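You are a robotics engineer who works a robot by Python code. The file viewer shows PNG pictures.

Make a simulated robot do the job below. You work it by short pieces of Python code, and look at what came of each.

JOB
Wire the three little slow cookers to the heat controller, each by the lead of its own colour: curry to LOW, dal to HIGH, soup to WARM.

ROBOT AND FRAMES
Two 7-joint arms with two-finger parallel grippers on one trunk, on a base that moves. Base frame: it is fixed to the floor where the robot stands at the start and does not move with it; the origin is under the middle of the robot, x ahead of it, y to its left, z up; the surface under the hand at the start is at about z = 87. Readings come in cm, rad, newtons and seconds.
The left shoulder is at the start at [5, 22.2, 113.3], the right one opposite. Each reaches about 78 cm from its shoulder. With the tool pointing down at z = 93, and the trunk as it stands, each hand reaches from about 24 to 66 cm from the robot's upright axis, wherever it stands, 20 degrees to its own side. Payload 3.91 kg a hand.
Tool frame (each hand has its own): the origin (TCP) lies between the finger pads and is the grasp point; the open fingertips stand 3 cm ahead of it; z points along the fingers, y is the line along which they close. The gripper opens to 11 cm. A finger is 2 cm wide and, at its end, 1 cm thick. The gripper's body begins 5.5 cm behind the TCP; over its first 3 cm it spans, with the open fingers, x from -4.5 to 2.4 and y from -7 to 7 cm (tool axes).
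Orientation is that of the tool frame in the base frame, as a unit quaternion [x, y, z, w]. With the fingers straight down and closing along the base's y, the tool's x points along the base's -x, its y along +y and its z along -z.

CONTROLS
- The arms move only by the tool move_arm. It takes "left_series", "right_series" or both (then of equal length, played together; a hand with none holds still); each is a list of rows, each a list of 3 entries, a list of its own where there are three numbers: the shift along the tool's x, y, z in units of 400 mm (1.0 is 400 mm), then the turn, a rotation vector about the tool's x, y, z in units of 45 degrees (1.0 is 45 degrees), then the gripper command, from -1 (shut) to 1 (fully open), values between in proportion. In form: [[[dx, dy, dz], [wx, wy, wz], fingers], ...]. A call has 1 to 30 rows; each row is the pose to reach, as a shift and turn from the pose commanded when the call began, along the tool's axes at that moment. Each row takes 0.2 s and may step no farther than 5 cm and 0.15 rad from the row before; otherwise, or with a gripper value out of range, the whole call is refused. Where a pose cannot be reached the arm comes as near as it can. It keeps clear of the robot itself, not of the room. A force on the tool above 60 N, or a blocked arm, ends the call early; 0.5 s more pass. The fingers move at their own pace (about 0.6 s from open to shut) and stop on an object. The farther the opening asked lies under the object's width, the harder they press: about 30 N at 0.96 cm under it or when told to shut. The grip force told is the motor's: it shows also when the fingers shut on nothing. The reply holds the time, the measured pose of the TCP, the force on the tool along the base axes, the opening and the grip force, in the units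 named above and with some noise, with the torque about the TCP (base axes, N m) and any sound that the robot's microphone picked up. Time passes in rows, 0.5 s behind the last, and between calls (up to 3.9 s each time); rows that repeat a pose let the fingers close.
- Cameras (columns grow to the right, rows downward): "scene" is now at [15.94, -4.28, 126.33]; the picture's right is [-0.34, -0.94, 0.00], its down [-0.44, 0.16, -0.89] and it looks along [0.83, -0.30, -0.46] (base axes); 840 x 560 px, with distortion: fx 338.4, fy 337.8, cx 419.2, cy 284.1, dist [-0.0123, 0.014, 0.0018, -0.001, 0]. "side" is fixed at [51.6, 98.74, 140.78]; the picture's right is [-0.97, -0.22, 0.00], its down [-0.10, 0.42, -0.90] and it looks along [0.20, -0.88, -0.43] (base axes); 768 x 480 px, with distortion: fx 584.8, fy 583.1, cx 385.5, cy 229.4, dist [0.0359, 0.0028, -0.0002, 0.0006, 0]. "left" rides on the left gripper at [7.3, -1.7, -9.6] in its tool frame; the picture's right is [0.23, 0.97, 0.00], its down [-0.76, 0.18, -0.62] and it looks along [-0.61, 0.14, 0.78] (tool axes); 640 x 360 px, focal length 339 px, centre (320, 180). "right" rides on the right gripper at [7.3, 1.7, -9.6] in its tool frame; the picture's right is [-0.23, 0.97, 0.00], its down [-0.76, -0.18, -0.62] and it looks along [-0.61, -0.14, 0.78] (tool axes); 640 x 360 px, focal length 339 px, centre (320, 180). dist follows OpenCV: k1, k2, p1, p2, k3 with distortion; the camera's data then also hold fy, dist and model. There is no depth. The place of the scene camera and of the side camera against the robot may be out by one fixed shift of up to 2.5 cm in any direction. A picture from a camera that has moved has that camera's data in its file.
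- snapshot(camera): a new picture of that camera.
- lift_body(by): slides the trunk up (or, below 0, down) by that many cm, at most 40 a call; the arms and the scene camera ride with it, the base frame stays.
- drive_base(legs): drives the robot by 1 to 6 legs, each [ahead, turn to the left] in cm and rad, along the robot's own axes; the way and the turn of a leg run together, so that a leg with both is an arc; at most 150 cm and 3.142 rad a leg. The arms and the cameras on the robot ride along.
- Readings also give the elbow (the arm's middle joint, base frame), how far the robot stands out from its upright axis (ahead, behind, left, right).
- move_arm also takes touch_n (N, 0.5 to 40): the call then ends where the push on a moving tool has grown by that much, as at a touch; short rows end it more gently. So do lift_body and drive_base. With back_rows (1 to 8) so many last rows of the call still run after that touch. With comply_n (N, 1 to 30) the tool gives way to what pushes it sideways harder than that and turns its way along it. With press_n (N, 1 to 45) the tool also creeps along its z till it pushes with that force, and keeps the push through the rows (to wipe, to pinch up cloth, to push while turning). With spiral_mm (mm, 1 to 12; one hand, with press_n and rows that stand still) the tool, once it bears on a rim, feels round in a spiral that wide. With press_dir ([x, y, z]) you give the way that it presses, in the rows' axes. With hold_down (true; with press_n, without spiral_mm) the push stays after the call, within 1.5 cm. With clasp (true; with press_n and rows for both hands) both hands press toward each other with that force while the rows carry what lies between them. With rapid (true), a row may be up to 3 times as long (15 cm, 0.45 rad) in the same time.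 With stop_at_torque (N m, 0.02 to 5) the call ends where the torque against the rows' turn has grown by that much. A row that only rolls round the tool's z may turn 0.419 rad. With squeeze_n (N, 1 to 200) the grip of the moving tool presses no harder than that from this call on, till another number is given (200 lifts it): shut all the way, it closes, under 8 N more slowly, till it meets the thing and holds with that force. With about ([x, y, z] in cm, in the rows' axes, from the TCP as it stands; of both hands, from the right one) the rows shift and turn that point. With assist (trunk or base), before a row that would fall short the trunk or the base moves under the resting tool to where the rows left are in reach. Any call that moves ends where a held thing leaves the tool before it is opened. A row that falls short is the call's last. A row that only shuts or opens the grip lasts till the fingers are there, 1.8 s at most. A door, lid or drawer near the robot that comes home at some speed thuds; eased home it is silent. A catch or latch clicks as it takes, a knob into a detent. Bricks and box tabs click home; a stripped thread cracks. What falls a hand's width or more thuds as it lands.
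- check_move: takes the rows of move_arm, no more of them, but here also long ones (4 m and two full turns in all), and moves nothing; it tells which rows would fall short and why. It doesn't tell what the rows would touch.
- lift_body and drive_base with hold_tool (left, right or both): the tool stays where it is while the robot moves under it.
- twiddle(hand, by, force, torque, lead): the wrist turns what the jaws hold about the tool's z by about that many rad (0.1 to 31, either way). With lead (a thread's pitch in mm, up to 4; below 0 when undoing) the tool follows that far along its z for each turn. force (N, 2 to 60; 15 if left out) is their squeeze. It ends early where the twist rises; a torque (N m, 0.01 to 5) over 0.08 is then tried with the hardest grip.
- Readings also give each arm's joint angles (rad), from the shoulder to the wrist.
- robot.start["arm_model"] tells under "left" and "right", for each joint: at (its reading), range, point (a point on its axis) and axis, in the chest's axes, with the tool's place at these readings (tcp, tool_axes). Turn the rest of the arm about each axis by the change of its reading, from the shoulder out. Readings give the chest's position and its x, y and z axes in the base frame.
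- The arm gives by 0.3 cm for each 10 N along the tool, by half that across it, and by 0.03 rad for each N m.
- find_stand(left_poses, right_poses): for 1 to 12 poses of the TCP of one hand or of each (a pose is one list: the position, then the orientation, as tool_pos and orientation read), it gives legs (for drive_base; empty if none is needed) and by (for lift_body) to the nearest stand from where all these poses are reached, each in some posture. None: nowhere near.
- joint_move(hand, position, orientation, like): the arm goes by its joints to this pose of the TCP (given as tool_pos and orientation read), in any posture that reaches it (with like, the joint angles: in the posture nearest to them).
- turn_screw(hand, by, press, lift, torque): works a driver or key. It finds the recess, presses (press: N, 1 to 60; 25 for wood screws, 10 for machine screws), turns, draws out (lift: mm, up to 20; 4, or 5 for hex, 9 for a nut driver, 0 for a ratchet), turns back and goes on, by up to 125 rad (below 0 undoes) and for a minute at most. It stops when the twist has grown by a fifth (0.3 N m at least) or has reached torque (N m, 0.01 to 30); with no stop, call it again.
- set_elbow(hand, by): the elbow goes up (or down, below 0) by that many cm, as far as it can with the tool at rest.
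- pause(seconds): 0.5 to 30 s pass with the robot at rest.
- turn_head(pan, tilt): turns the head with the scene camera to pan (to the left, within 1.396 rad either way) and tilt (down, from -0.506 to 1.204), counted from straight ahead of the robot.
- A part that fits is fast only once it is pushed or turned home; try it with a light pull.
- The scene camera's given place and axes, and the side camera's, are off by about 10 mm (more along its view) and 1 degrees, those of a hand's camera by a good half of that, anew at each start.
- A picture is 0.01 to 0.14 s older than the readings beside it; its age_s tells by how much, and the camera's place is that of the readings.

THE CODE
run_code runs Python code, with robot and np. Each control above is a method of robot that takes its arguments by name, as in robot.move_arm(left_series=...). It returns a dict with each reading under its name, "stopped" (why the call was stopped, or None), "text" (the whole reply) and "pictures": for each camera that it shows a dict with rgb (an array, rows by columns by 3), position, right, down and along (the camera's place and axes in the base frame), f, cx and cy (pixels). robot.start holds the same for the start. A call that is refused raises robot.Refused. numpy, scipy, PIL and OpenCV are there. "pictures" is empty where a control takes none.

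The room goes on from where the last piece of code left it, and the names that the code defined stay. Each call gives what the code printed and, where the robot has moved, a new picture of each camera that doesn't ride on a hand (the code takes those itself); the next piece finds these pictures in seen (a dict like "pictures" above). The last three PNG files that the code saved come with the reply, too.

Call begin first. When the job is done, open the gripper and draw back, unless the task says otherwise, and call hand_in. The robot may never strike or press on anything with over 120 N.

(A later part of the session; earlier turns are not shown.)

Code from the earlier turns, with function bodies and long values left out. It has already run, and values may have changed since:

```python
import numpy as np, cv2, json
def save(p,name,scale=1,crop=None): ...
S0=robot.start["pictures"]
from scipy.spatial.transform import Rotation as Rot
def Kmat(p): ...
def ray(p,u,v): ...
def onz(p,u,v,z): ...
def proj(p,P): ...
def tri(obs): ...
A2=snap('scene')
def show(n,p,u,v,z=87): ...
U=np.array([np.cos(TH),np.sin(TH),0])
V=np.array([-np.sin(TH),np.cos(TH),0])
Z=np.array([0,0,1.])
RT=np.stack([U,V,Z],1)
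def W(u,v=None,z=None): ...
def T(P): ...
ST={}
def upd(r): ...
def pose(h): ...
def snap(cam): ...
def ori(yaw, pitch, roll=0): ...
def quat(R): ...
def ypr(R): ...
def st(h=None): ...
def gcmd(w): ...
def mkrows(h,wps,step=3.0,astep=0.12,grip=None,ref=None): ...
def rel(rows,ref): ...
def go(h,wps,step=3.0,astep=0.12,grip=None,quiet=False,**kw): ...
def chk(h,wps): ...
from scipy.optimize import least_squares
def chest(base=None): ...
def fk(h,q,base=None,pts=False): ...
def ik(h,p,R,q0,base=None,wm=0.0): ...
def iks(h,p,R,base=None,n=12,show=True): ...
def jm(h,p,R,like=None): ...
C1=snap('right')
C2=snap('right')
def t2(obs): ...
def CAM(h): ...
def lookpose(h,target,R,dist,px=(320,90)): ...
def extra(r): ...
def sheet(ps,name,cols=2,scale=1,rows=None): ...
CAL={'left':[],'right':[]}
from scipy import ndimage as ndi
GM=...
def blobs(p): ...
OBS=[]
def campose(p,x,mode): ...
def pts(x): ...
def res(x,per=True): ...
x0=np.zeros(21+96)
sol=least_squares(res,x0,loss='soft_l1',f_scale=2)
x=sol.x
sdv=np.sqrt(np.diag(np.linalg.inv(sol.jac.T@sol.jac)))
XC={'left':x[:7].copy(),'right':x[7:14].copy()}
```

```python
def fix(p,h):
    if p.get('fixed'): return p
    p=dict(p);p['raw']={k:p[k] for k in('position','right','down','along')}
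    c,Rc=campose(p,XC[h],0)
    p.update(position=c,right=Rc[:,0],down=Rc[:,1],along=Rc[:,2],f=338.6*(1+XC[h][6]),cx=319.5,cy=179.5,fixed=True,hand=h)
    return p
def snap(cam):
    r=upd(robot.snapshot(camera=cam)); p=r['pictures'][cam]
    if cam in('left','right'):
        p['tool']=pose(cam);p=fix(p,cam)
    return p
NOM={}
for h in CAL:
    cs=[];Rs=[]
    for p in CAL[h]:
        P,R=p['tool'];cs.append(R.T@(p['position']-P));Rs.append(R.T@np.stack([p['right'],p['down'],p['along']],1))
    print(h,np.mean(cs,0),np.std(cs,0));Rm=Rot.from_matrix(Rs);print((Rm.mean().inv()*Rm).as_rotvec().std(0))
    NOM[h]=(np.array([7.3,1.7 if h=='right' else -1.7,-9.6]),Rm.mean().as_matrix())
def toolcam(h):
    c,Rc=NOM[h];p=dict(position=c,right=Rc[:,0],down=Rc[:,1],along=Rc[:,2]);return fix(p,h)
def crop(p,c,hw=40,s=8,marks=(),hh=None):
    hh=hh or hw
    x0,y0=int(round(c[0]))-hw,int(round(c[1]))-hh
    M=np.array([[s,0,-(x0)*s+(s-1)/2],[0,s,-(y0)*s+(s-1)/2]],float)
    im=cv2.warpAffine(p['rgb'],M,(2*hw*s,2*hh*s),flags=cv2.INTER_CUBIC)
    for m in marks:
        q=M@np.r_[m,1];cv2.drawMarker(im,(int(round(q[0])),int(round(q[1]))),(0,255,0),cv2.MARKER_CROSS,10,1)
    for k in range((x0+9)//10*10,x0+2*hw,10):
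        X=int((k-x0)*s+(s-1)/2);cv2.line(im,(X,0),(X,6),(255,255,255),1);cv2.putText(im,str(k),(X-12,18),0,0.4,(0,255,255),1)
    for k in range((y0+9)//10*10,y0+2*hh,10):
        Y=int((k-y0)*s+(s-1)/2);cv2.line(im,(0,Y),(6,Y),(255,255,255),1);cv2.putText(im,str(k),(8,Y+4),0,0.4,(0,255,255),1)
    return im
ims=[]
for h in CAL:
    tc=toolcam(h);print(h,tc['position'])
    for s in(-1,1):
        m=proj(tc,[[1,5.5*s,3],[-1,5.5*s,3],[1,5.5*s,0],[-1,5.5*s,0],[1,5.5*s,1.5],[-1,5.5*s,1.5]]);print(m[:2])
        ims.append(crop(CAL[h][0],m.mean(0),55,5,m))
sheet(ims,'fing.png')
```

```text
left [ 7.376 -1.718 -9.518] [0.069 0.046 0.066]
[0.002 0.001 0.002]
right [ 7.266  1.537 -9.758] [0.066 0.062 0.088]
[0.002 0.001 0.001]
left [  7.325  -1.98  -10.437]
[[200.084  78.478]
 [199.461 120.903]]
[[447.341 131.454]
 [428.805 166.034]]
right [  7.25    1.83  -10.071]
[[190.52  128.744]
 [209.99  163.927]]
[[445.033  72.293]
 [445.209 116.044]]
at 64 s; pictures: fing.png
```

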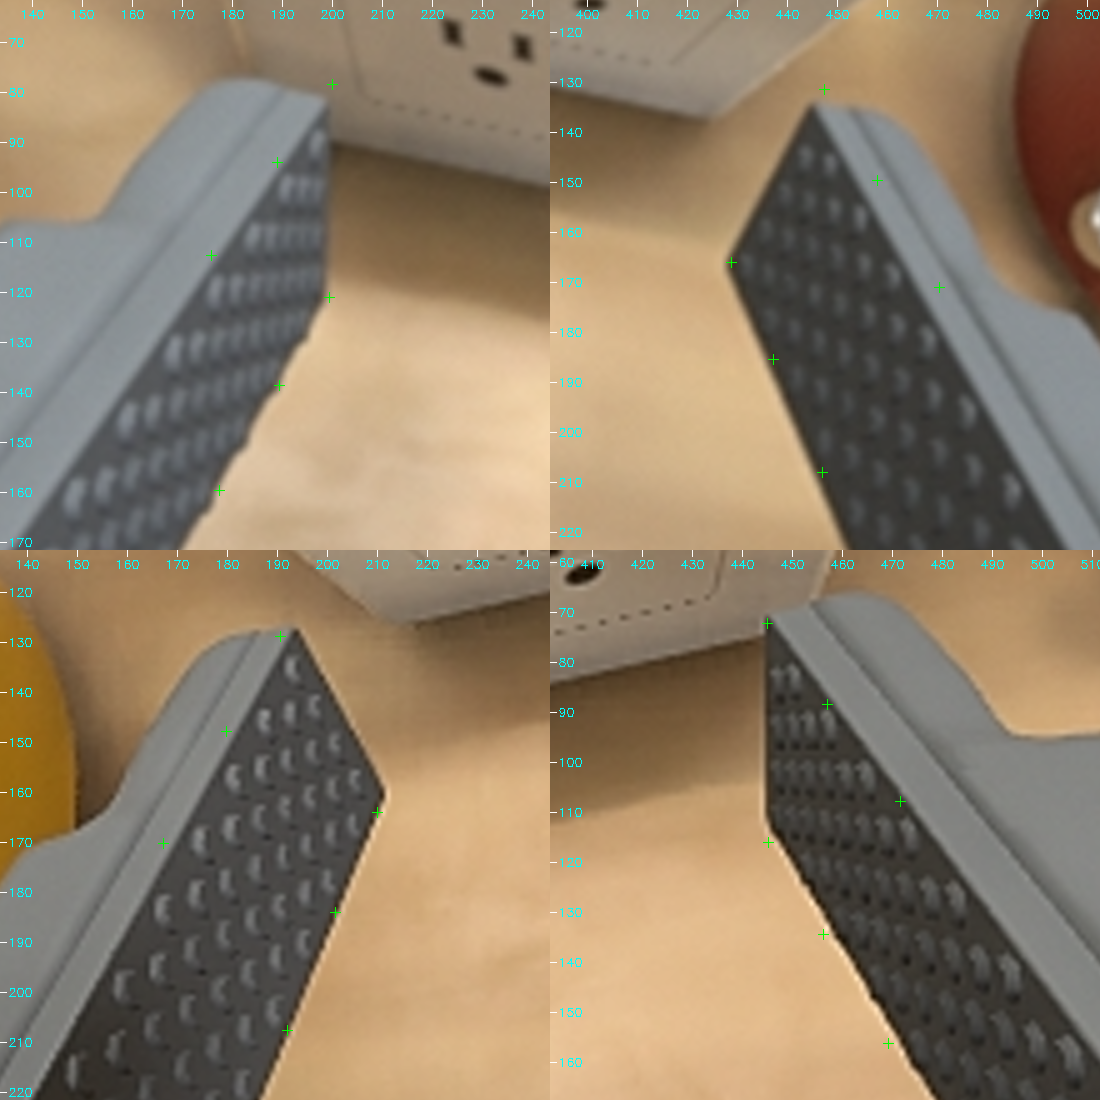

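```python
def look(h,target,yaw,pitch,dist,roll=0,px=(320,90),via=[]):
    p,R=lookpose(h,W(target),ori(yaw,pitch,roll),dist,px)
    r=go(h,via+[(p,R)]);assert not r['stopped']
    robot.pause(seconds=0.5);return snap(h)
for a in[((53,-48,88),-30,40,24),((53,-48,88),0,20,22),((53,-48,88),-70,35,22)]:
    p,R=lookpose('right',W(a[0]),ori(a[1],a[2]),a[3]);q,e,m=ik('right',p,R,np.array(ST['right_joint angles']));print(T(p),q,e,m)
Y1=look('right',(53,-48,88),-30,40,24)
Y2=look('right',(54,-47,89),-5,18,22)
Y3=look('right',(53,-48,88),-65,35,22)
for i,p in enumerate((Y1,Y2,Y3)): save(p,f'y{i}.png',2,(0,0,640,260))
```

```text
[ 45.645 -44.308  97.612] [ 1.242  1.411 -1.355  1.987  0.639 -1.169 -1.819] 0.00019285460684511545 0.5264414775434645
[ 43.446 -48.299  92.861] [ 0.81   1.656 -1.372  1.844 -0.821 -0.294 -0.749] 0.00033480945705057494 0.66957133205537
[ 49.994 -40.613  95.168] [ 1.579  0.847 -1.844  1.568  0.701 -1.713 -1.131] 0.0006301156224863073 0.2939431814407194
right uvz [ 45.59 -44.44  97.93] ypr [-30.3  40.    0.1] F [ 0.4 -0.3 -0.5] Tq [ 0.03 -0.02  0.  ] w 11.01 g 0.0 q [ 1.98  1.4  -2.16  2.    0.67 -1.1  -1.72] elb [  8. -51. 116.]
right uvz [ 44.26 -46.48  93.32] ypr [-4.8 17.8  0.1] F [-0.8 -0.2  0.2] Tq [ 0.01  0.04 -0.01] w 11.01 g 0.1 q [ 1.83  1.64 -2.34  1.92 -0.48 -0.44 -1.13] elb [  2. -52. 112.]
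right uvz [ 49.29 -40.8   95.25] ypr [-65.3  35.    0.1] F [-0.6 -0.1  0.1] Tq [-0.02  0.01  0.02] w 11.01 g 0.1 q [ 1.71  0.89 -2.01  1.66  0.74 -1.63 -1.11] elb [ 22. -44. 115.]
at 72 s; pictures: scene, side, y0.png, y1.png, y2.png
```

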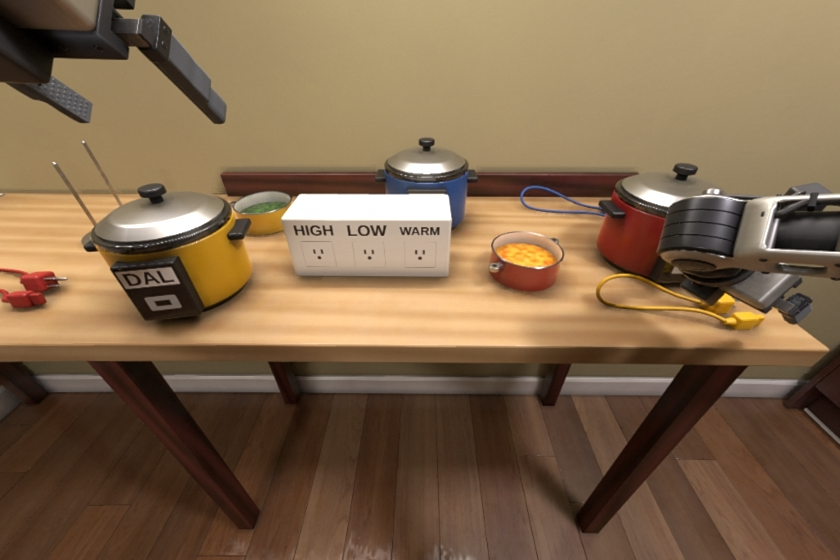

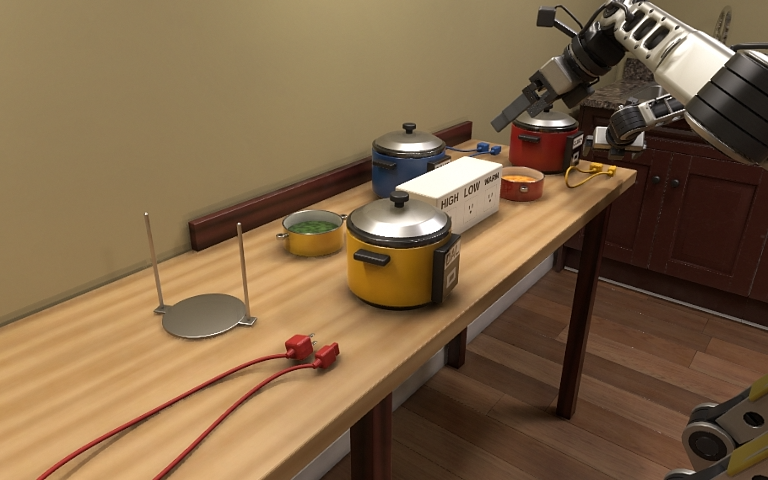

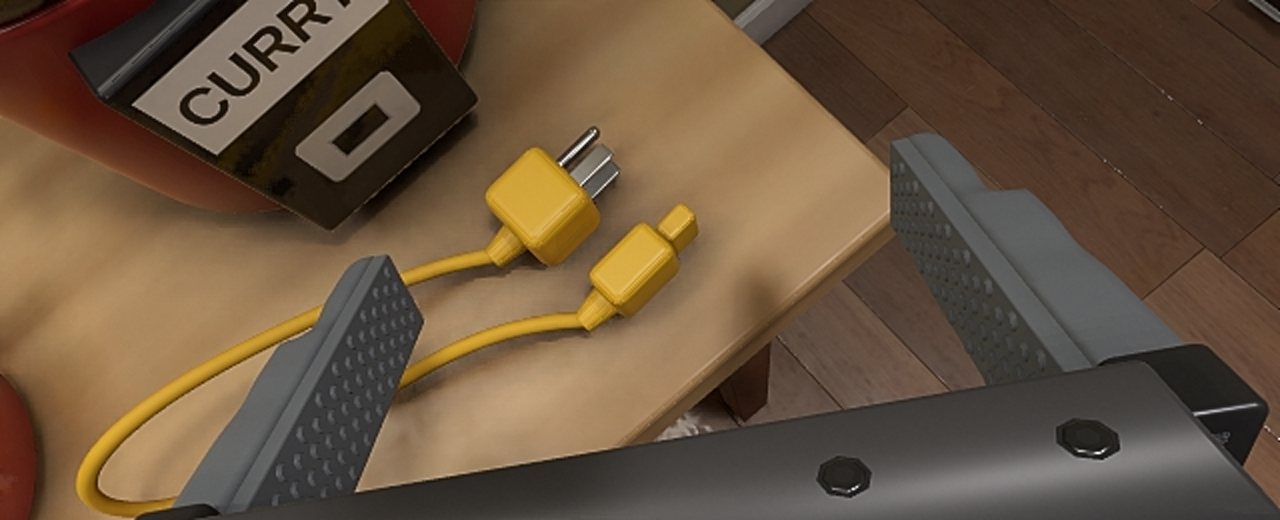

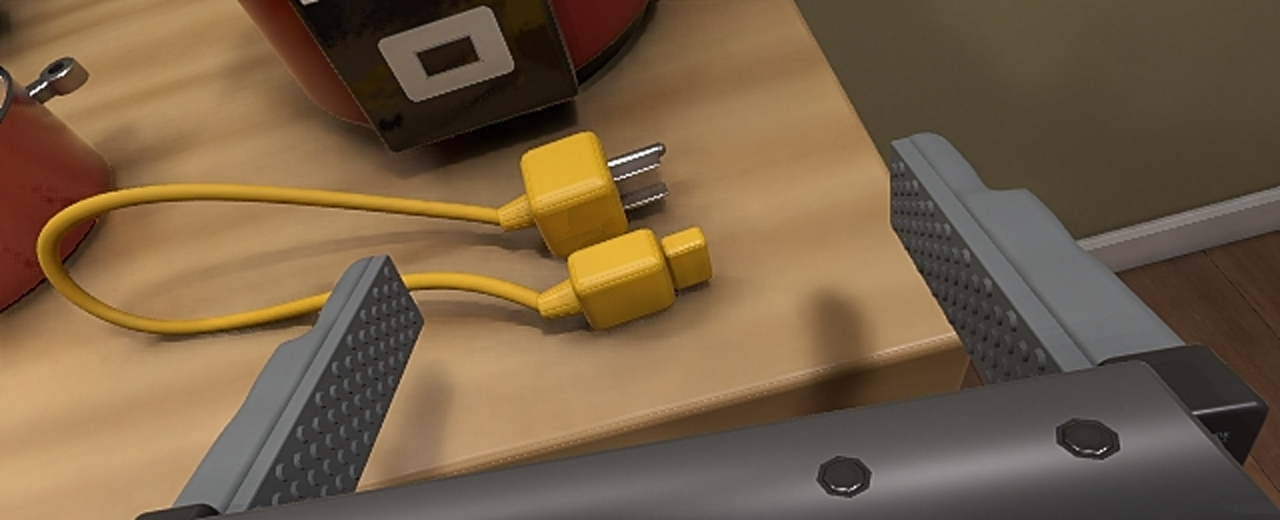

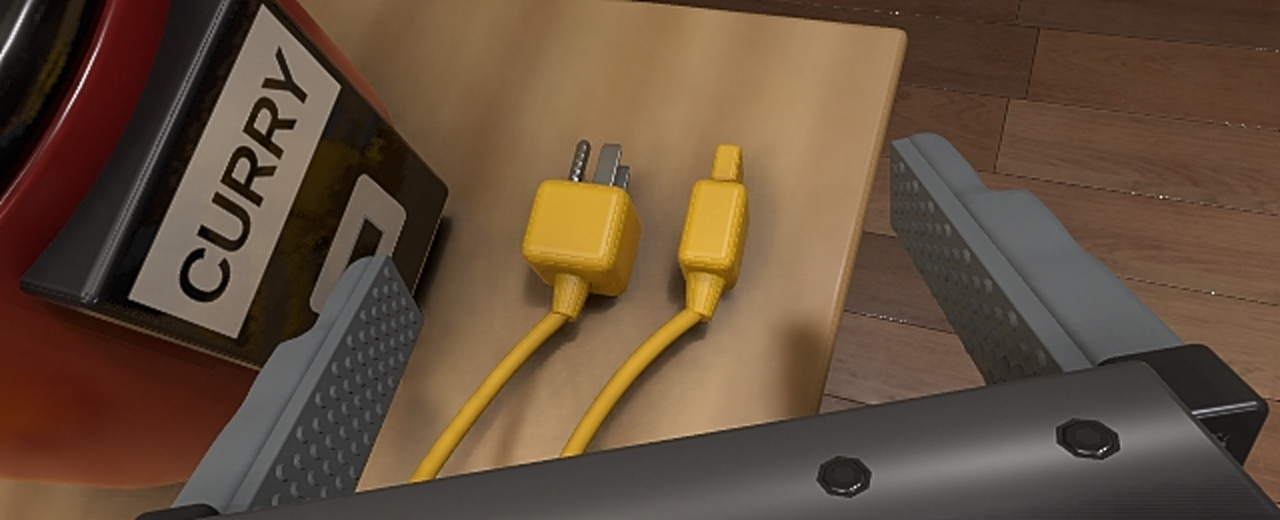

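```python
go('right',[(W(44,-38,112),ori(-40,45))])
ims=[]
for p in (Y1,Y2,Y3):
    ims.append(crop(p,proj(p,W(52.6,-47.5,88.3)),64,7,hh=56))
for p in (Y1,Y2,Y3):
    ims.append(crop(p,proj(p,W(58.5,-42.8,92)),64,7,hh=56))
sheet(ims[:2],'m0.png');sheet([ims[2],ims[5]],'m1.png');sheet(ims[3:5],'m2.png')
```

```text
right uvz [ 44.19 -38.03 111.93] ypr [-39.6  45.2   0.2] F [-1.2 -1.   0.5] Tq [ 0.02  0.02 -0.01] w 11.01 g 0.0 q [ 2.12  1.18 -1.8   1.99  1.09 -1.65 -1.74] elb [ 13. -49. 120.]
at 74 s; pictures: scene, side, m0.png, m1.png, m2.png
```

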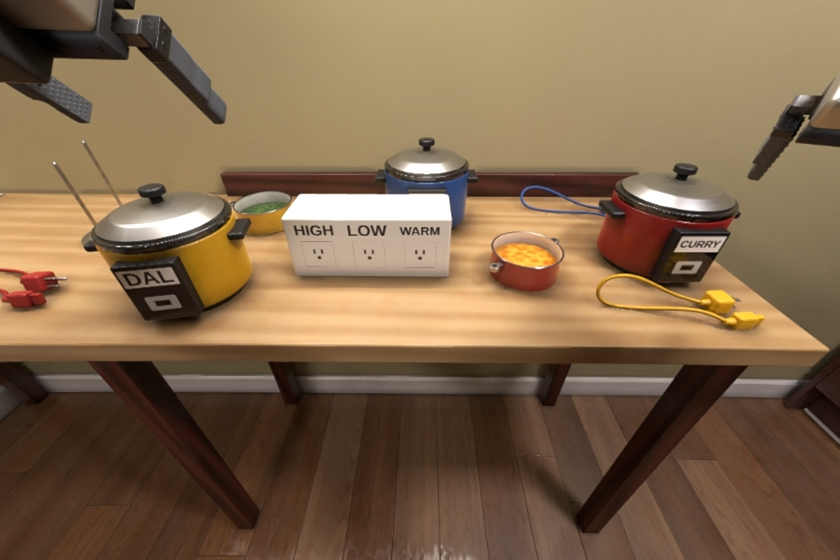

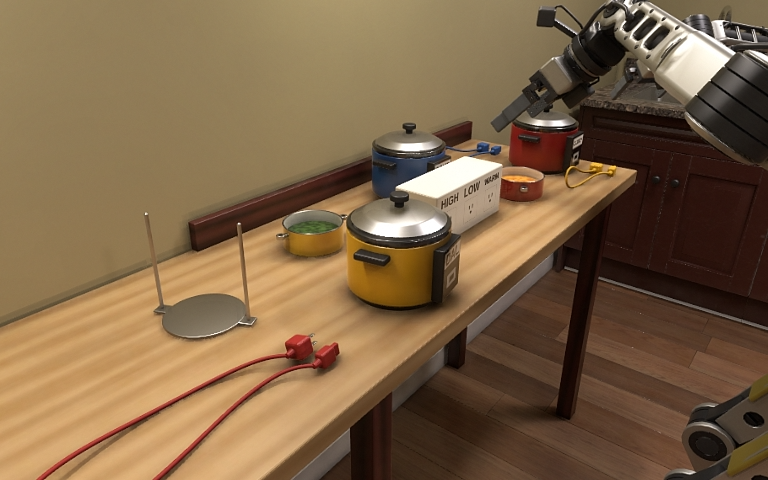

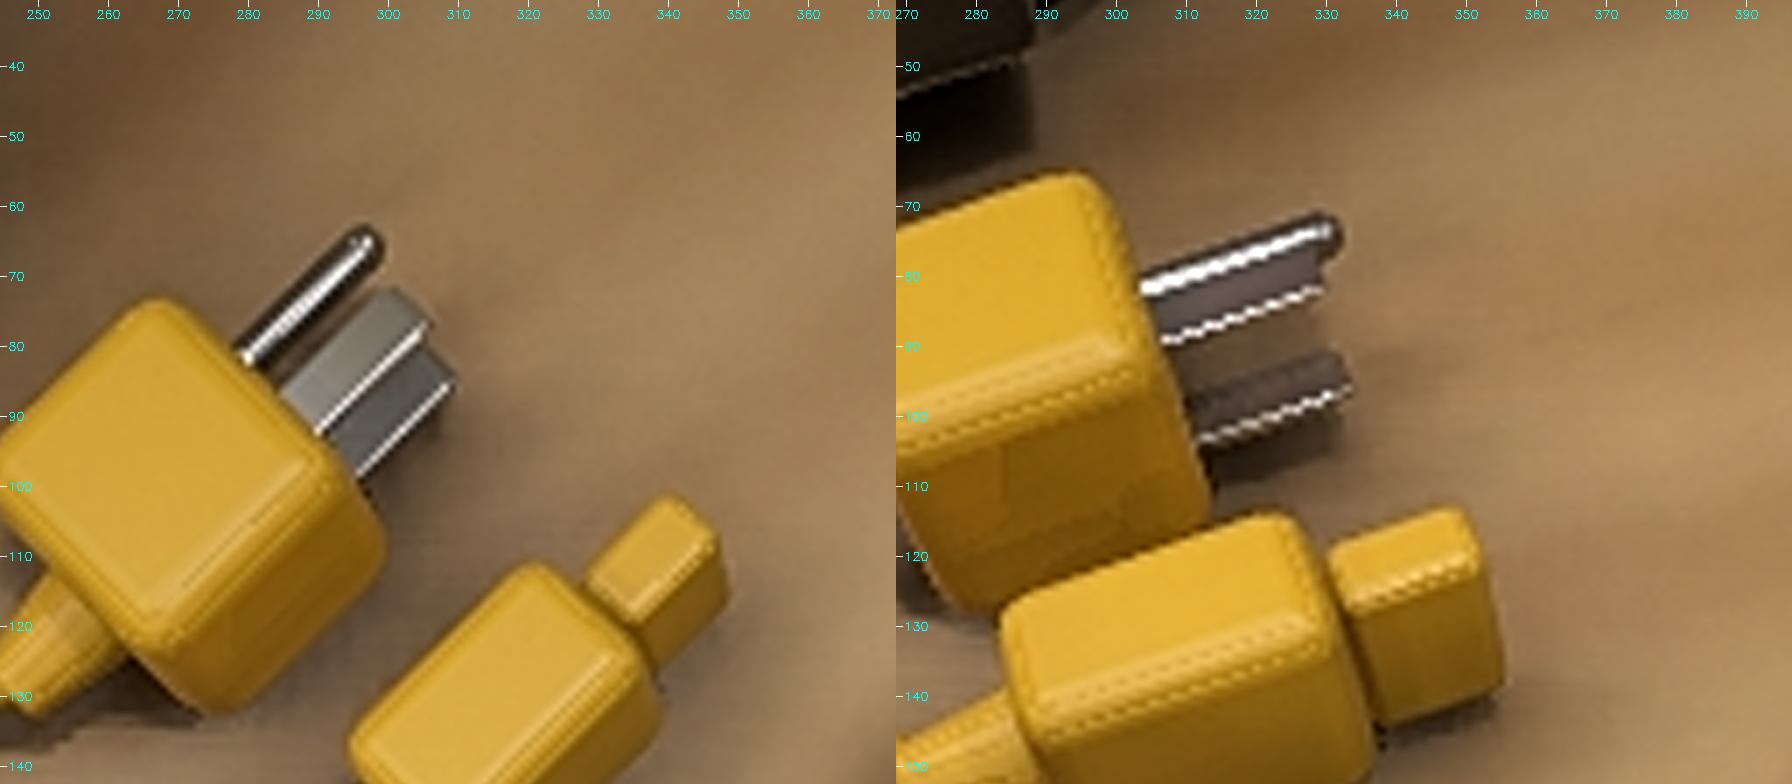

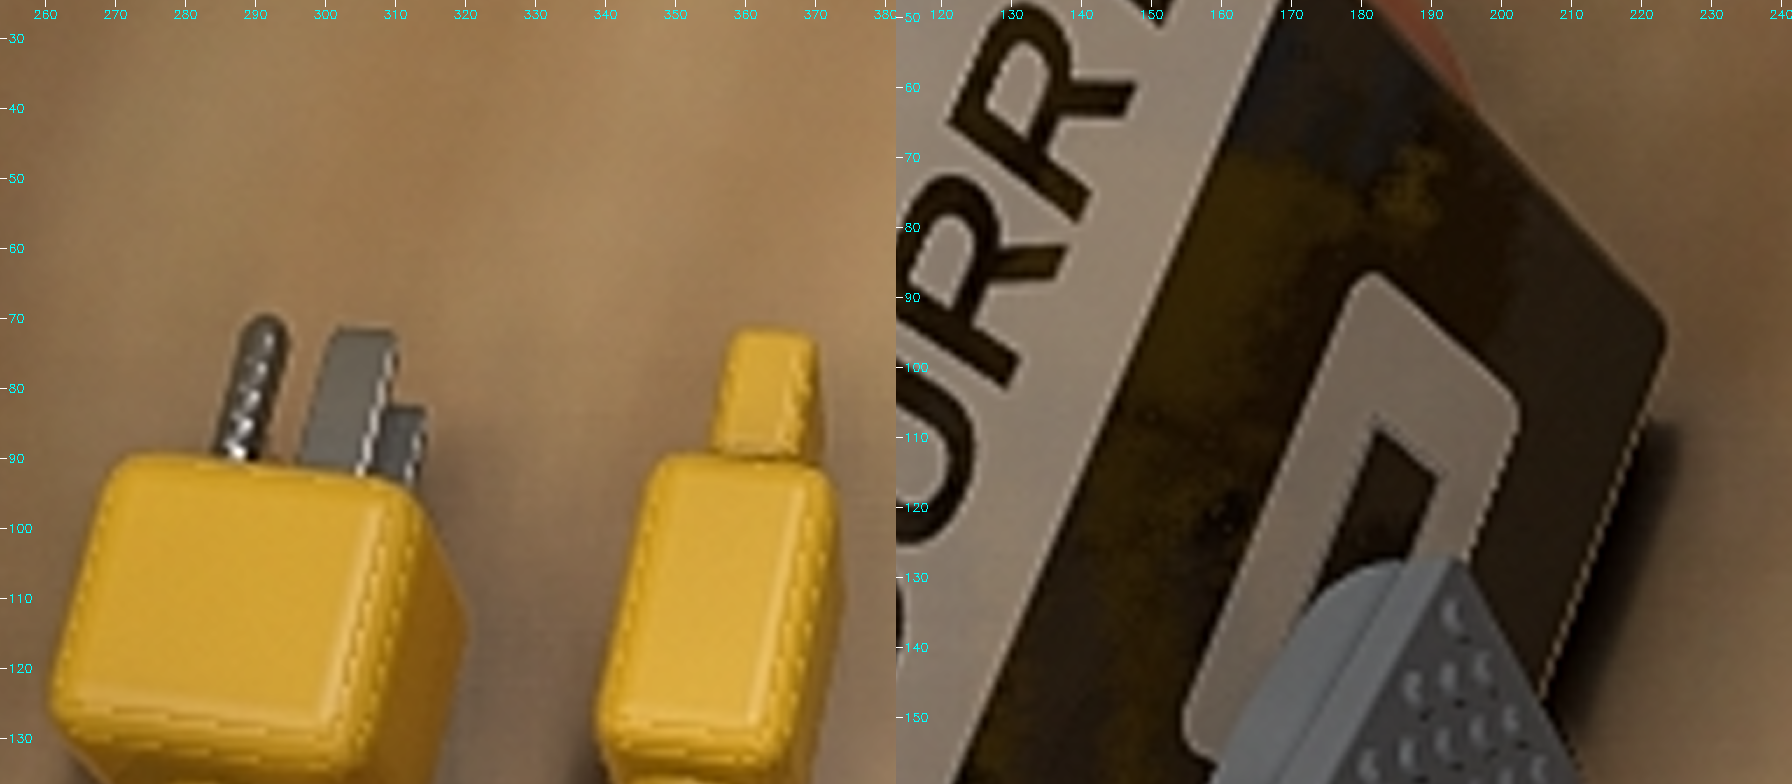

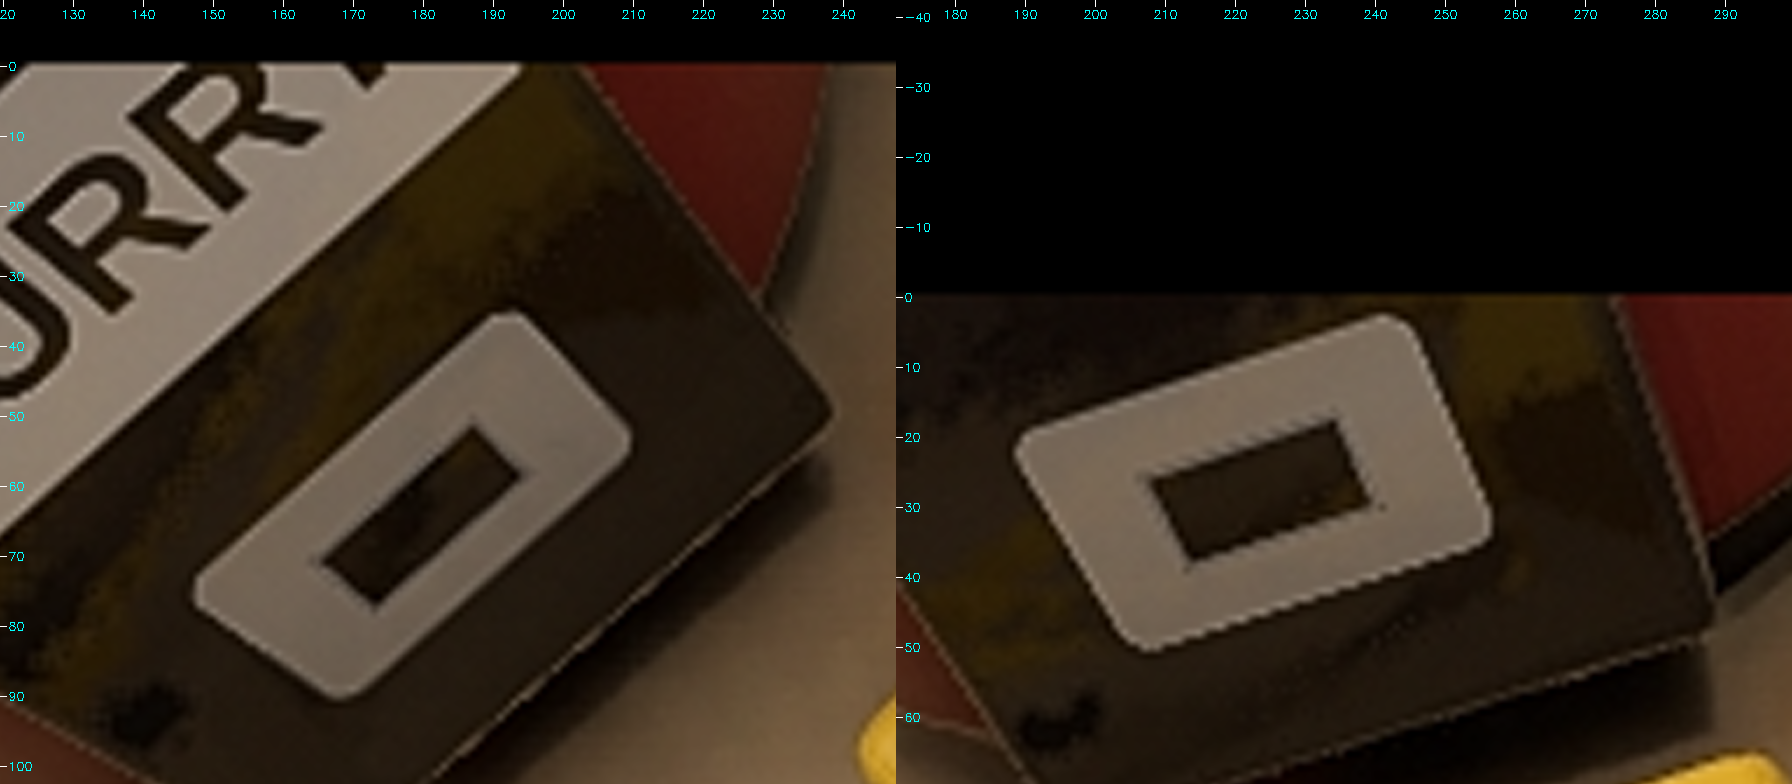

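```python
def t1(obs):
    P,e=tri(obs);return T(P).round(2),e
print('inlet TL',t1([(Y1,165.3,70.8),(Y2,207.5,26),]))
print('inlet TR',t1([(Y1,187.5,51.3),(Y2,234.3,17.6),(Y3,182.2,108.5)]))
print('inlet BR',t1([(Y1,194.5,58.6),(Y2,239.8,29.8),(Y3,191,115)]))
print('inlet BL',t1([(Y1,173.2,77.2),(Y2,213.5,38)]))
print('panel BR',t1([(Y1,238.8,49.5),(Y2,288.8,47),(Y3,224,94.5)]))
print('gnd tip centre',t1([(Y1,296.3,66),(Y2,329,74.3),(Y3,291.5,73)]))
print('upper blade top corner',t1([(Y1,306,76.5),(Y2,330,82),(Y3,310.3,72.5)]))
print('lower blade top corner',t1([(Y1,309.5,85.2),(Y2,333.5,96),(Y3,314.3,83)]))
print('plug relief end',t2([(Y1,495,258),(Y2,501,218),(Y3,565,313)]))
print('conn relief end',t2([(Y1,586,322),(Y2,540,305),(Y3,699,314)]))
print('plug top centre',t2([(Y1,537,195),(Y2,562,166),(Y3,576,222)]))
print('conn top centre',t2([(Y1,633,261),(Y2,614,257),(Y3,713,220)]))
print('nose top centre',t2([(Y1,677,221),(Y2,684,239),(Y3,727,161)]))
print('label TL',t2([(Y1,131,105),(Y3,127,299)]),'BL',t2([(Y1,216,155),(Y3,237,339)]))
```

```text
inlet TL (array([ 57.88, -40.94,  92.18]), [0.03, 0.03])
inlet TR (array([ 58.18, -42.7 ,  91.94]), [0.11, 0.06, 0.07])
inlet BR (array([ 58.17, -42.7 ,  91.08]), [0.09, 0.05, 0.04])
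inlet BL (array([ 57.9 , -40.91,  91.29]), [0.05, 0.05])
panel BR (array([ 58.43, -45.39,  88.57]), [0.11, 0.07, 0.08])
gnd tip centre (array([ 54.39, -47.69,  88.54]), [0.11, 0.07, 0.06])
upper blade top corner (array([ 52.96, -47.61,  89.14]), [0.11, 0.06, 0.07])
lower blade top corner (array([ 52.94, -47.58,  87.96]), [0.1, 0.06, 0.06])
plug relief end (array([ 53.13, -42.24,  88.66]), [0.15, 0.08, 0.09])
conn relief end (array([ 49.29, -43.21,  88.46]), [0.21, 0.11, 0.12])
plug top centre (array([ 53.26, -44.7 ,  89.8 ]), [0.18, 0.11, 0.13])
conn top centre (array([ 49.5 , -45.71,  89.36]), [0.17, 0.1, 0.11])
nose top centre (array([ 49.64, -47.69,  89.15]), [0.13, 0.09, 0.09])
label TL (array([ 58.52, -38.42,  96.7 ]), [0.0, 0.0]) BL (array([ 58.46, -38.44,  93.99]), [0.01, 0.01])
at 74 s; pictures: none, as the robot has not moved
```

```python
import contourpy
```

```text
Traceback (most recent call last):
  File "code15", line 2, in <module>
    import contourpy
ModuleNotFoundError: No module named 'contourpy'
at 74 s; pictures: none, as the robot has not moved
```

```python
def score(p,col):
    f=cv2.GaussianBlur(p['rgb'].astype(np.float32),(0,0),0.6)+1;R,G,B=f[...,0],f[...,1],f[...,2]
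    if col=='yellow': return (0.34-B/R)*(R>45)-(R<=45)*0.2
    if col=='red': return (0.47-G/R)*(R>35)-(R<=35)*0.2
    if col=='blue': return (0.8-R/B)*(B>35)-(B<=35)*0.2
def outline(p,col,c,rad):
    s=score(p,col);H,Wd=s.shape
    x0,x1=max(0,int(c[0]-rad)),min(Wd,int(c[0]+rad));y0,y1=max(0,int(c[1]-rad)),min(H,int(c[1]+rad))
    k=4;b=cv2.resize(s[y0:y1,x0:x1].astype(np.float32),None,fx=k,fy=k,interpolation=cv2.INTER_LINEAR)>0
    cs,_=cv2.findContours(b.astype(np.uint8),cv2.RETR_EXTERNAL,cv2.CHAIN_APPROX_NONE)
    out=[]
    for q in cs:
        if len(q)<120: continue
        q=q[::6,0].astype(float);q=q[(q[:,0]>2)&(q[:,1]>2)&(q[:,0]<b.shape[1]-3)&(q[:,1]<b.shape[0]-3)]
        out.append((q+0.5)/k-0.5+[x0,y0])
    return np.vstack(out) if out else np.zeros((0,2))
def sdbox(P,c,hs,r):
    q=np.abs(P-c)-(np.array(hs)-r)
    return np.linalg.norm(np.maximum(q,0),axis=-1)+np.minimum(q.max(-1),0)-r
def sdcone(P,a0,a1,r0,r1):
    t=np.clip((P[...,0]-a0)/(a1-a0),0,1);rr=np.hypot(P[...,1],P[...,2])-(r0+(r1-r0)*t)
    ax=np.maximum(P[...,0]-a0,a1-P[...,0]);return np.where((rr>0)&(ax>0),np.hypot(rr,ax),np.maximum(rr,ax))
# frame: origin middle of the body's front face, x forward, y left, z up
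DIM={'plug':np.array([2.8,2.6,2.6,0.3,1.3]),'conn':np.array([2.8,2.2,1.6,0.3,1.3,1.2,1.6,0.8])}
def sdf(kind,P,d):
    s=np.minimum(sdbox(P,[-d[0]/2,0,0],d[:3]/2,d[3]),sdcone(P,-d[0]+0.05,-d[0]-d[4],0.55,0.36))
    if kind=='conn': s=np.minimum(s,sdbox(P,[d[5]/2,0,0],d[5:8]/2,0.15))
    return s
def rays(p,uv):
    d=np.stack([(uv[:,0]-p['cx'])/p['f'],(uv[:,1]-p['cy'])/p['f'],np.ones(len(uv))],1)@np.stack([p['right'],p['down'],p['along']])
    return d/np.linalg.norm(d,axis=1,keepdims=True)
def raysd(kind,p,D,o,R,d,off=0):
    c=R.T@(p['position']+off-o);D=D@R
    t0=-(D@(c+[1.2,0,0]));ts=t0[:,None]+np.linspace(-3.5,3.5,71)
    s=sdf(kind,c+D[:,None]*ts[...,None],d);tb=ts[np.arange(len(D)),s.argmin(1)]
    ts=tb[:,None]+np.linspace(-.1,.1,11)
    return sdf(kind,c+D[:,None]*ts[...,None],d).min(1)
def frame(yaw,side):
    a=np.cos(np.radians(yaw))*U+np.sin(np.radians(yaw))*V
    R=np.stack([a,np.cross(Z,a),Z],1);return R@Rot.from_euler('x',90*side,degrees=True).as_matrix()
PIN={'g':np.array([1.75,0,-0.6]),'bl':np.array([1.7,0.635,0.9]),'br':np.array([1.7,-0.635,0.9])}
def silh(kind,p,o,R,d,hw=70,s=5):
    c=proj(p,o-R[:,0]*1.0);im=crop(p,c,hw,s)
    x0,y0=int(round(c[0]))-hw,int(round(c[1]))-hw
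    gx,gy=np.meshgrid(np.arange(x0,x0+2*hw),np.arange(y0,y0+2*hw))
    sd_=raysd(kind,p,rays(p,np.stack([gx.ravel(),gy.ravel()],1).astype(float)),o,R,d).reshape(gx.shape)
    b=(cv2.resize(sd_,None,fx=s,fy=s,interpolation=cv2.INTER_LINEAR)<0).astype(np.uint8)
    cs,_=cv2.findContours(b,cv2.RETR_EXTERNAL,cv2.CHAIN_APPROX_NONE);cv2.drawContours(im,cs,-1,(0,255,0),1)
    if kind=='plug':
        for k in PIN:
            q=(proj(p,o+R@PIN[k])-[x0,y0])*s+(s-1)/2;cv2.drawMarker(im,tuple(int(round(a)) for a in q),(255,0,255),cv2.MARKER_CROSS,9,1)
    return im
VS=[Y1,Y2,Y3]
init={'plug':(W(53.5,-46.0,88.5),frame(-85,1)),'conn':(W(49.6,-47.1,88.3),frame(-85,1))}
man={0:{'g':(296.3,66),'bl':(306,76.5),'br':(309.5,85.2)},1:{'g':(329,74.3),'bl':(330,82),'br':(333.5,96)},2:{'g':(291.5,73),'bl':(310.3,72.5),'br':(314.3,83)}}
OL=[outline(p,'yellow',proj(p,W(51.5,-45.5,88.5)),90) for p in VS];DD=[rays(p,o) for p,o in zip(VS,OL)]
def unp(x):
    return {'plug':(init['plug'][0]+x[0:3],init['plug'][1]@Rot.from_rotvec(x[3:6]).as_matrix(),DIM['plug']+x[12:17]),
            'conn':(init['conn'][0]+x[6:9],init['conn'][1]@Rot.from_rotvec(x[9:12]).as_matrix(),DIM['conn']+x[17:25])}
def rr(x,sel=None):
    m=unp(x);r=[]
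    for i,p in enumerate(VS):
        off=x[25+3*i:28+3*i];D=DD[i] if sel is None else DD[i][sel[i]]
        r.append(np.minimum(*[raysd(k,p,D,*m[k],off) for k in m]))
    if sel is None: return r
    r=[a/0.04 for a in r];o,R,_=m['plug']
    pin={'g':np.array([x[34],0,x[35]]),'bl':np.array([x[36],0.635,x[37]]),'br':np.array([x[36],-0.635,x[37]])}
    for i,p in enumerate(VS):
        for k in pin: r.append((proj(p,o+R@pin[k]-x[25+3*i:28+3*i])-man[i][k])/0.4)
    return np.concatenate(r+[x[25:34]/0.1,x[12:25]/0.3])
x=np.zeros(38);x[34:]=[1.75,-0.6,1.7,0.9]
for th in(0.45,0.2,0.1):
    sel=[np.abs(a)<th for a in rr(x)]
    s=least_squares(rr,x,args=(sel,),loss='soft_l1',diff_step=None,max_nfev=15,x_scale=0.1);x=s.x
m=unp(x)
for k in m: print(k,T(m[k][0]),'\n',RT.T@m[k][1],m[k][2])
print(x[25:34],x[34:])
ims=[]
for k in m:
    for i,p in enumerate(VS): ims.append(silh(k,p,m[k][0]-x[25+3*i:28+3*i],m[k][1],m[k][2],50,5))
sheet(ims,'fit.png',3)
```

```text
plug [ 52.906 -45.965  89.343] 
 [[ 0.067 -0.051 -0.996]
 [-0.998  0.009 -0.068]
 [ 0.013  0.999 -0.05 ]] [2.596 2.735 2.803 0.515 1.497]
conn [ 49.26  -46.928  89.05 ] 
 [[ 0.071 -0.061 -0.996]
 [-0.997 -0.015 -0.07 ]
 [-0.01   0.998 -0.061]] [2.645 2.464 1.604 0.461 1.373 1.164 1.787 0.73 ]
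[ 0.02   0.073 -0.18   0.121  0.035  0.102 -0.419 -0.235  0.016] [ 1.641 -0.7    1.479  0.631]
at 74 s; pictures: fit.png
```

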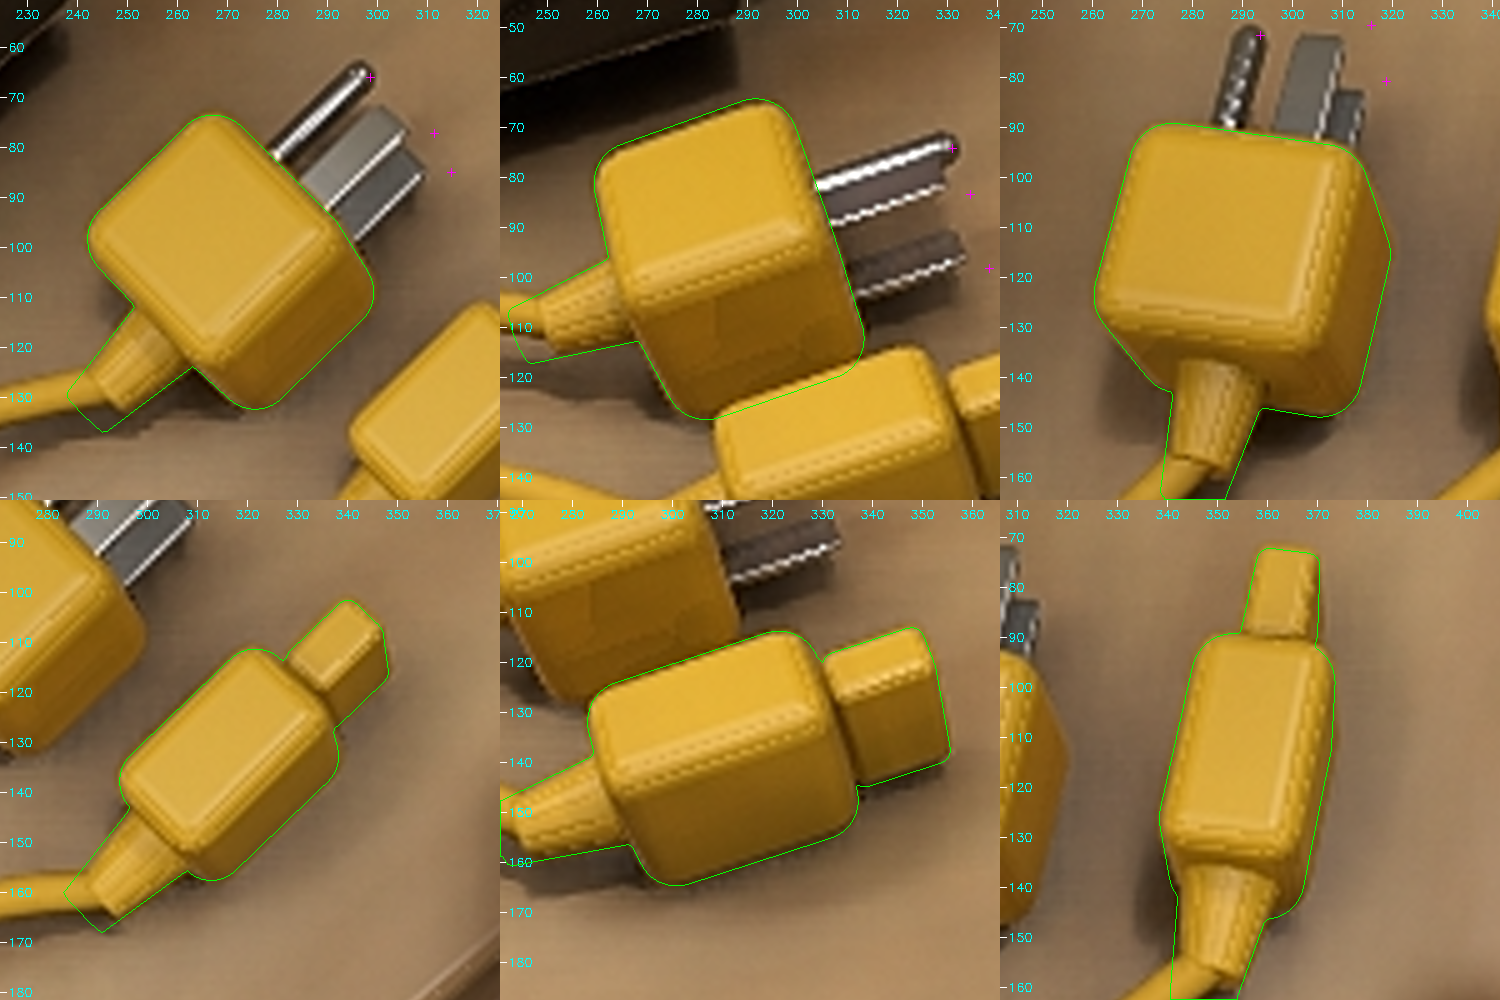

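```python
DIM={'plug':np.array([2.7,2.84,2.9,0.52,1.2]),'conn':np.array([2.75,2.55,1.66,0.47,1.2,1.2,1.85,0.76])}
PIN={'g':np.array([1.7,0,-0.72]),'bl':np.array([1.54,0.635,0.66]),'br':np.array([1.54,-0.635,0.66])}
def sdcone(P,a0,a1,r0,r1):
    t=np.clip((P[...,0]-a0)/(a1-a0),0,1);rr=np.hypot(P[...,1],P[...,2])-(r0+(0.33-r0)*t)
    ax=np.maximum(P[...,0]-a0,a1-P[...,0]);return np.where((rr>0)&(ax>0),np.hypot(rr,ax),np.maximum(rr,ax))
COOK={'dal':[58.6,37.6,0],'curry':[68.0,-41.8,0],'soup':[85.1,0.2,0]}
def sdcyl(P,c,r,z0,z1):
    rr=np.hypot(P[:,0]-c[0],P[:,1]-c[1])-r;ax=np.maximum(z0-P[:,2],P[:,2]-z1)
    return np.where((rr>0)&(ax>0),np.hypot(rr,ax),np.maximum(rr,ax))
def bx(P,lo,hi): lo=np.array(lo,float);hi=np.array(hi,float);return sdbox(P,(lo+hi)/2,(hi-lo)/2,0)
def world(P):
    o={'table':bx(P,[45.3,-59,83],[102,170,87.1]),'wall':101-P[:,0],'splash':bx(P,[98,-58,87],[102,42,93]),'ctrl':bx(P,[61.1,-4.1,87],[71.6,23.5,99]),
       'rbowl':sdcyl(P,[64.2,-17.9],5.8,87,92.5),'ybowl':sdcyl(P,[81.8,36.3],6.5,87,92.5),'stand':sdcyl(P,[78.1,65.7],8,87,106)}
    for k,(u,v,y) in COOK.items():
        Q=(P-[u,v,0])@Rot.from_euler('z',y,degrees=True).as_matrix()
        o[k]=np.min([sdcyl(Q,[0,0],8.3,87,101.3),sdcyl(Q,[0,0],6,87,103),sdcyl(Q,[0,0],1.6,87,105.8),bx(Q,[-9.8,-3.55,88.5],[-6,3.55,98.3]),bx(Q,[-2.6,-10.5,97.3],[2.6,10.5,98.7])],0)
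    return o
def grid(xs,ys,zs): return np.array([[x,y,z] for x in xs for y in ys for z in zs],float)
def handpts(h,w):
    L=np.linspace;s=1 if h=='right' else -1
    f=np.vstack([grid([-1,0,1],[g*w/2,g*(w/2+1)],L(3,0,4)) for g in(-1,1)]+[grid([-1.1,1.1],[g*w/2,g*(w/2+1.7)],L(-0.5,-5.5,5)) for g in(-1,1)])
    b=np.vstack([grid(L(-4.5,2.4,5),L(-7,7,8),[-5.5,-7,-8.5]),grid(L(-4,3.8,4),L(-7,7,8),[-10,-12,-14])])
    sp=np.array([[7.5,1.7*s,-10,2.6],[7.8,1.7*s,-12,2.6],[5,0.8*s,-14,1.5],[0,0,-16,4.5],[0,0,-19,5]])
    return np.vstack([np.c_[f,np.zeros(len(f))],np.c_[b,np.zeros(len(b))],sp]),len(f)
def clear(h,p,R,w=None,q=None,base=None,n=3):
    w=ST[h+'_width'] if w is None else w
    H,nf=handpts(h,w);P=H[:,:3]@R.T+p;r=H[:,3];lab=['fin']*nf+['body']*(len(H)-nf-5)+['cam']*3+['wrist']*2
    if q is not None:
        J=fk(h,q,base,True)[2]
        A=np.vstack([np.linspace(J[5],J[3],7),np.linspace(J[3],J[1],6)]);P=np.vstack([P,A]);r=np.r_[r,np.linspace(5,6.5,7),[6.5]*6];lab+=['fore']*7+['upper']*6
    lab=np.array(lab);out=[]
    for k,d in world(P@RT).items():
        d=d-r
        for g in set(lab): out.append((round(float(d[lab==g].min()),1),k+':'+g))
    return sorted(out)[:n]
def Bgrasp(o,R,th=38,tip=(-1.15,-0.5)):
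    t=np.radians(th);z=R@[np.cos(t),0,-np.sin(t)];x=R@[np.sin(t),0,np.cos(t)]
    return o+R@[tip[0],0,tip[1]]-3*z,np.stack([x,np.cross(z,x),z],1)
def Agrasp(o,R,t=45,tip=(-0.9,-0.2),side=1):
    t=np.radians(t);z=R@[-np.sin(t),-side*np.cos(t),0];x=R@[-np.cos(t),side*np.sin(t),0]
    return o+R@[tip[0],side*tip[1],0]-3*z,np.stack([x,np.cross(z,x),z],1)
QN=np.array([2.02,1.1,-1.48,2.1,1.41,-1.5,-2.15])
def tryp(h,pR,base=None,w=4,q0=None,lab=''):
    q,e,m=ik(h,*pR,QN if q0 is None else q0,base)
    print(lab,h,T(pR[0]).round(1),ypr(pR[1]),'q',q.round(2),'err %.2f m %.2f'%(e,m),'elb',T(fk(h,q,base,True)[2][3]).round(0),clear(h,*pR,w,q,base));return q
yo,yR=W(53.3,-46.05,88.52),frame(-86,1)
for base in[(5,-20,0,113),(10,-30,0,113),(10,-40,0,113),(10,-50,0,113),(10,-40,0,120)]:
    print(base)
    for t in(35,45): tryp('right',Agrasp(yo,yR,t),base)
print('handover, base at origin')
for yaw in(-90,-70):
  for roll in(1,0.66):
    o,R=W(45,0,108),frame(yaw,roll);print(yaw,roll)
    tryp('right',Agrasp(o,R,45),(0,0,0,113));tryp('left',Bgrasp(o,R),(0,0,0,113))
print('cabinet',T(onz(A2,593,331,0)),T(onz(A2,650,366,0)),T(onz(S0['side'],565,270,0)),T(onz(S0['side'],750,325,0)))
```

```text
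(5, -20, 0, 113)
 right [ 53.4 -46.9  90.8] [94. 55. -0.] q [ 1.93  0.9  -2.55  2.    0.88 -0.18 -2.98] err 18.37 m 0.02 elb [ 29. -65. 118.] [(0.6, 'table:fin'), (1.2, 'curry:body'), (1.4, 'curry:fin')]
 right [ 53.4 -47.3  90.4] [94. 45. -0.] q [ 1.32  1.03 -1.5   1.31 -0.86  1.3  -1.54] err 0.00 m 0.71 elb [ 27. -67. 109.] [(0.5, 'table:fin'), (1.7, 'curry:fin'), (2.1, 'curry:body')]
(10, -30, 0, 113)
 right [ 53.4 -46.9  90.8] [94. 55. -0.] q [ 2.05  0.73 -2.55  2.16  1.11 -0.24 -2.98] err 12.14 m 0.02 elb [ 36. -71. 122.] [(0.6, 'table:fin'), (1.2, 'curry:body'), (1.4, 'curry:fin')]
 right [ 53.4 -47.3  90.4] [94. 45. -0.] q [ 1.95  0.81 -2.55  2.1   0.99 -0.03 -2.98] err 12.60 m 0.02 elb [ 35. -73. 119.] [(0.5, 'table:fin'), (1.7, 'curry:fin'), (2.1, 'curry:body')]
(10, -40, 0, 113)
 right [ 53.4 -46.9  90.8] [94. 55. -0.] q [ 2.09  0.44 -2.55  2.07  1.32 -0.1  -2.98] err 8.24 m 0.02 elb [ 40. -74. 125.] [(0.6, 'table:fin'), (1.2, 'curry:body'), (1.4, 'curry:fin')]
 right [ 53.4 -47.3  90.4] [94. 45. -0.] q [ 1.69  0.77 -2.04  1.76 -0.77  0.67 -1.17] err 0.01 m 0.53 elb [ 38. -82. 115.] [(0.5, 'table:fin'), (1.7, 'curry:fin'), (2.1, 'curry:body')]
(10, -50, 0, 113)
 right [ 53.4 -46.9  90.8] [94. 55. -0.] q [ 1.77  0.39 -2.05  1.67 -0.99  0.63 -0.71] err 0.01 m 0.51 elb [ 43. -82. 118.] [(0.6, 'table:fin'), (1.2, 'curry:body'), (1.4, 'curry:fin')]
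 right [ 53.4 -47.3  90.4] [94. 45. -0.] q [ 1.71  0.47 -2.06  1.68 -0.78  0.52 -0.99] err 0.01 m 0.50 elb [ 42. -84. 116.] [(0.5, 'table:fin'), (1.7, 'curry:fin'), (2.1, 'curry:body')]
(10, -40, 0, 120)
 right [ 53.4 -46.9  90.8] [94. 55. -0.] q [ 1.89  0.43 -2.55  1.94  1.2  -0.07 -2.98] err 6.79 m 0.02 elb [ 42. -74. 127.] [(0.6, 'table:fin'), (1.2, 'curry:body'), (1.4, 'curry:fin')]
 right [ 53.4 -47.3  90.4] [94. 45. -0.] q [ 1.49  0.73 -2.    1.66 -0.83  0.62 -1.27] err 0.01 m 0.57 elb [ 38. -81. 117.] [(0.5, 'table:fin'), (1.7, 'curry:fin'), (2.1, 'curry:body')]
handover, base at origin
-90 1
 right [ 45.   -1.2 109.9] [90. 45. -0.] q [ 1.48  0.56 -1.08  2.02  1.57 -1.24 -2.98] err 10.38 m 0.02 elb [ 31. -37. 112.] [(15.3, 'ctrl:body'), (15.4, 'ctrl:fin'), (20.0, 'table:fin')]
 left [ 43.7   3.5 108. ] [-90.   0. -90.] q [ 1.81  0.92 -2.04  2.3  -0.63 -0.53 -2.52] err 0.00 m 0.22 elb [ 24.  45. 117.] [(14.0, 'table:body'), (16.0, 'ctrl:fin'), (17.2, 'table:fin')]
-90 0.66
 right [ 46.   -1.2 109.7] [ 90.   40.7 -30.6] q [ 1.09  0.09 -0.35  1.58  1.64 -1.99 -2.98] err 7.17 m 0.02 elb [ 32. -24. 101.] [(12.3, 'ctrl:body'), (12.5, 'table:fore'), (12.5, 'table:upper')]
 left [ 43.8   3.5 108.7] [-90.   21.7 -59.4] q [ 2.25  0.81 -2.28  2.24 -0.07 -0.23 -2.3 ] err 0.00 m 0.27 elb [ 23.  43. 125.] [(16.2, 'table:body'), (17.2, 'ctrl:fin'), (17.7, 'table:fin')]
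-70 1
 right [ 45.4  -1.1 109.9] [110.  45.  -0.] q [ 1.16  0.11 -0.43  1.97  1.64 -1.99 -2.98] err 17.92 m 0.02 elb [ 33. -25. 103.] [(13.5, 'ctrl:body'), (13.5, 'table:fore'), (13.5, 'table:upper')]
 left [ 42.5   2.8 108. ] [-70.   0. -90.] q [ 1.92  0.65 -2.15  2.44 -0.27 -1.21 -2.67] err 0.00 m 0.07 elb [ 29.  39. 120.] [(14.8, 'table:body'), (16.6, 'ctrl:fin'), (17.4, 'table:fin')]
-70 0.66
 right [ 46.3  -0.8 109.7] [110.   40.7 -30.6] q [ 1.15  0.11 -0.46  1.56  1.88 -1.99 -2.98] err 13.26 m 0.02 elb [ 33. -24. 102.] [(10.0, 'ctrl:body'), (13.3, 'table:fore'), (13.3, 'table:upper')]
 left [ 42.7   2.9 108.7] [-70.   21.7 -59.4] q [ 2.07  0.74 -2.01  2.41  0.34 -0.87 -2.54] err 0.00 m 0.11 elb [ 26.  41. 123.] [(17.5, 'table:body'), (17.7, 'table:fin'), (17.8, 'ctrl:fin')]
cabinet [  95.009 -149.917    0.   ] [  65.11  -154.051    0.   ] [  89.884 -140.882    0.   ] [  11.966 -142.993    0.   ]
at 74 s; pictures: none, as the robot has not moved
```

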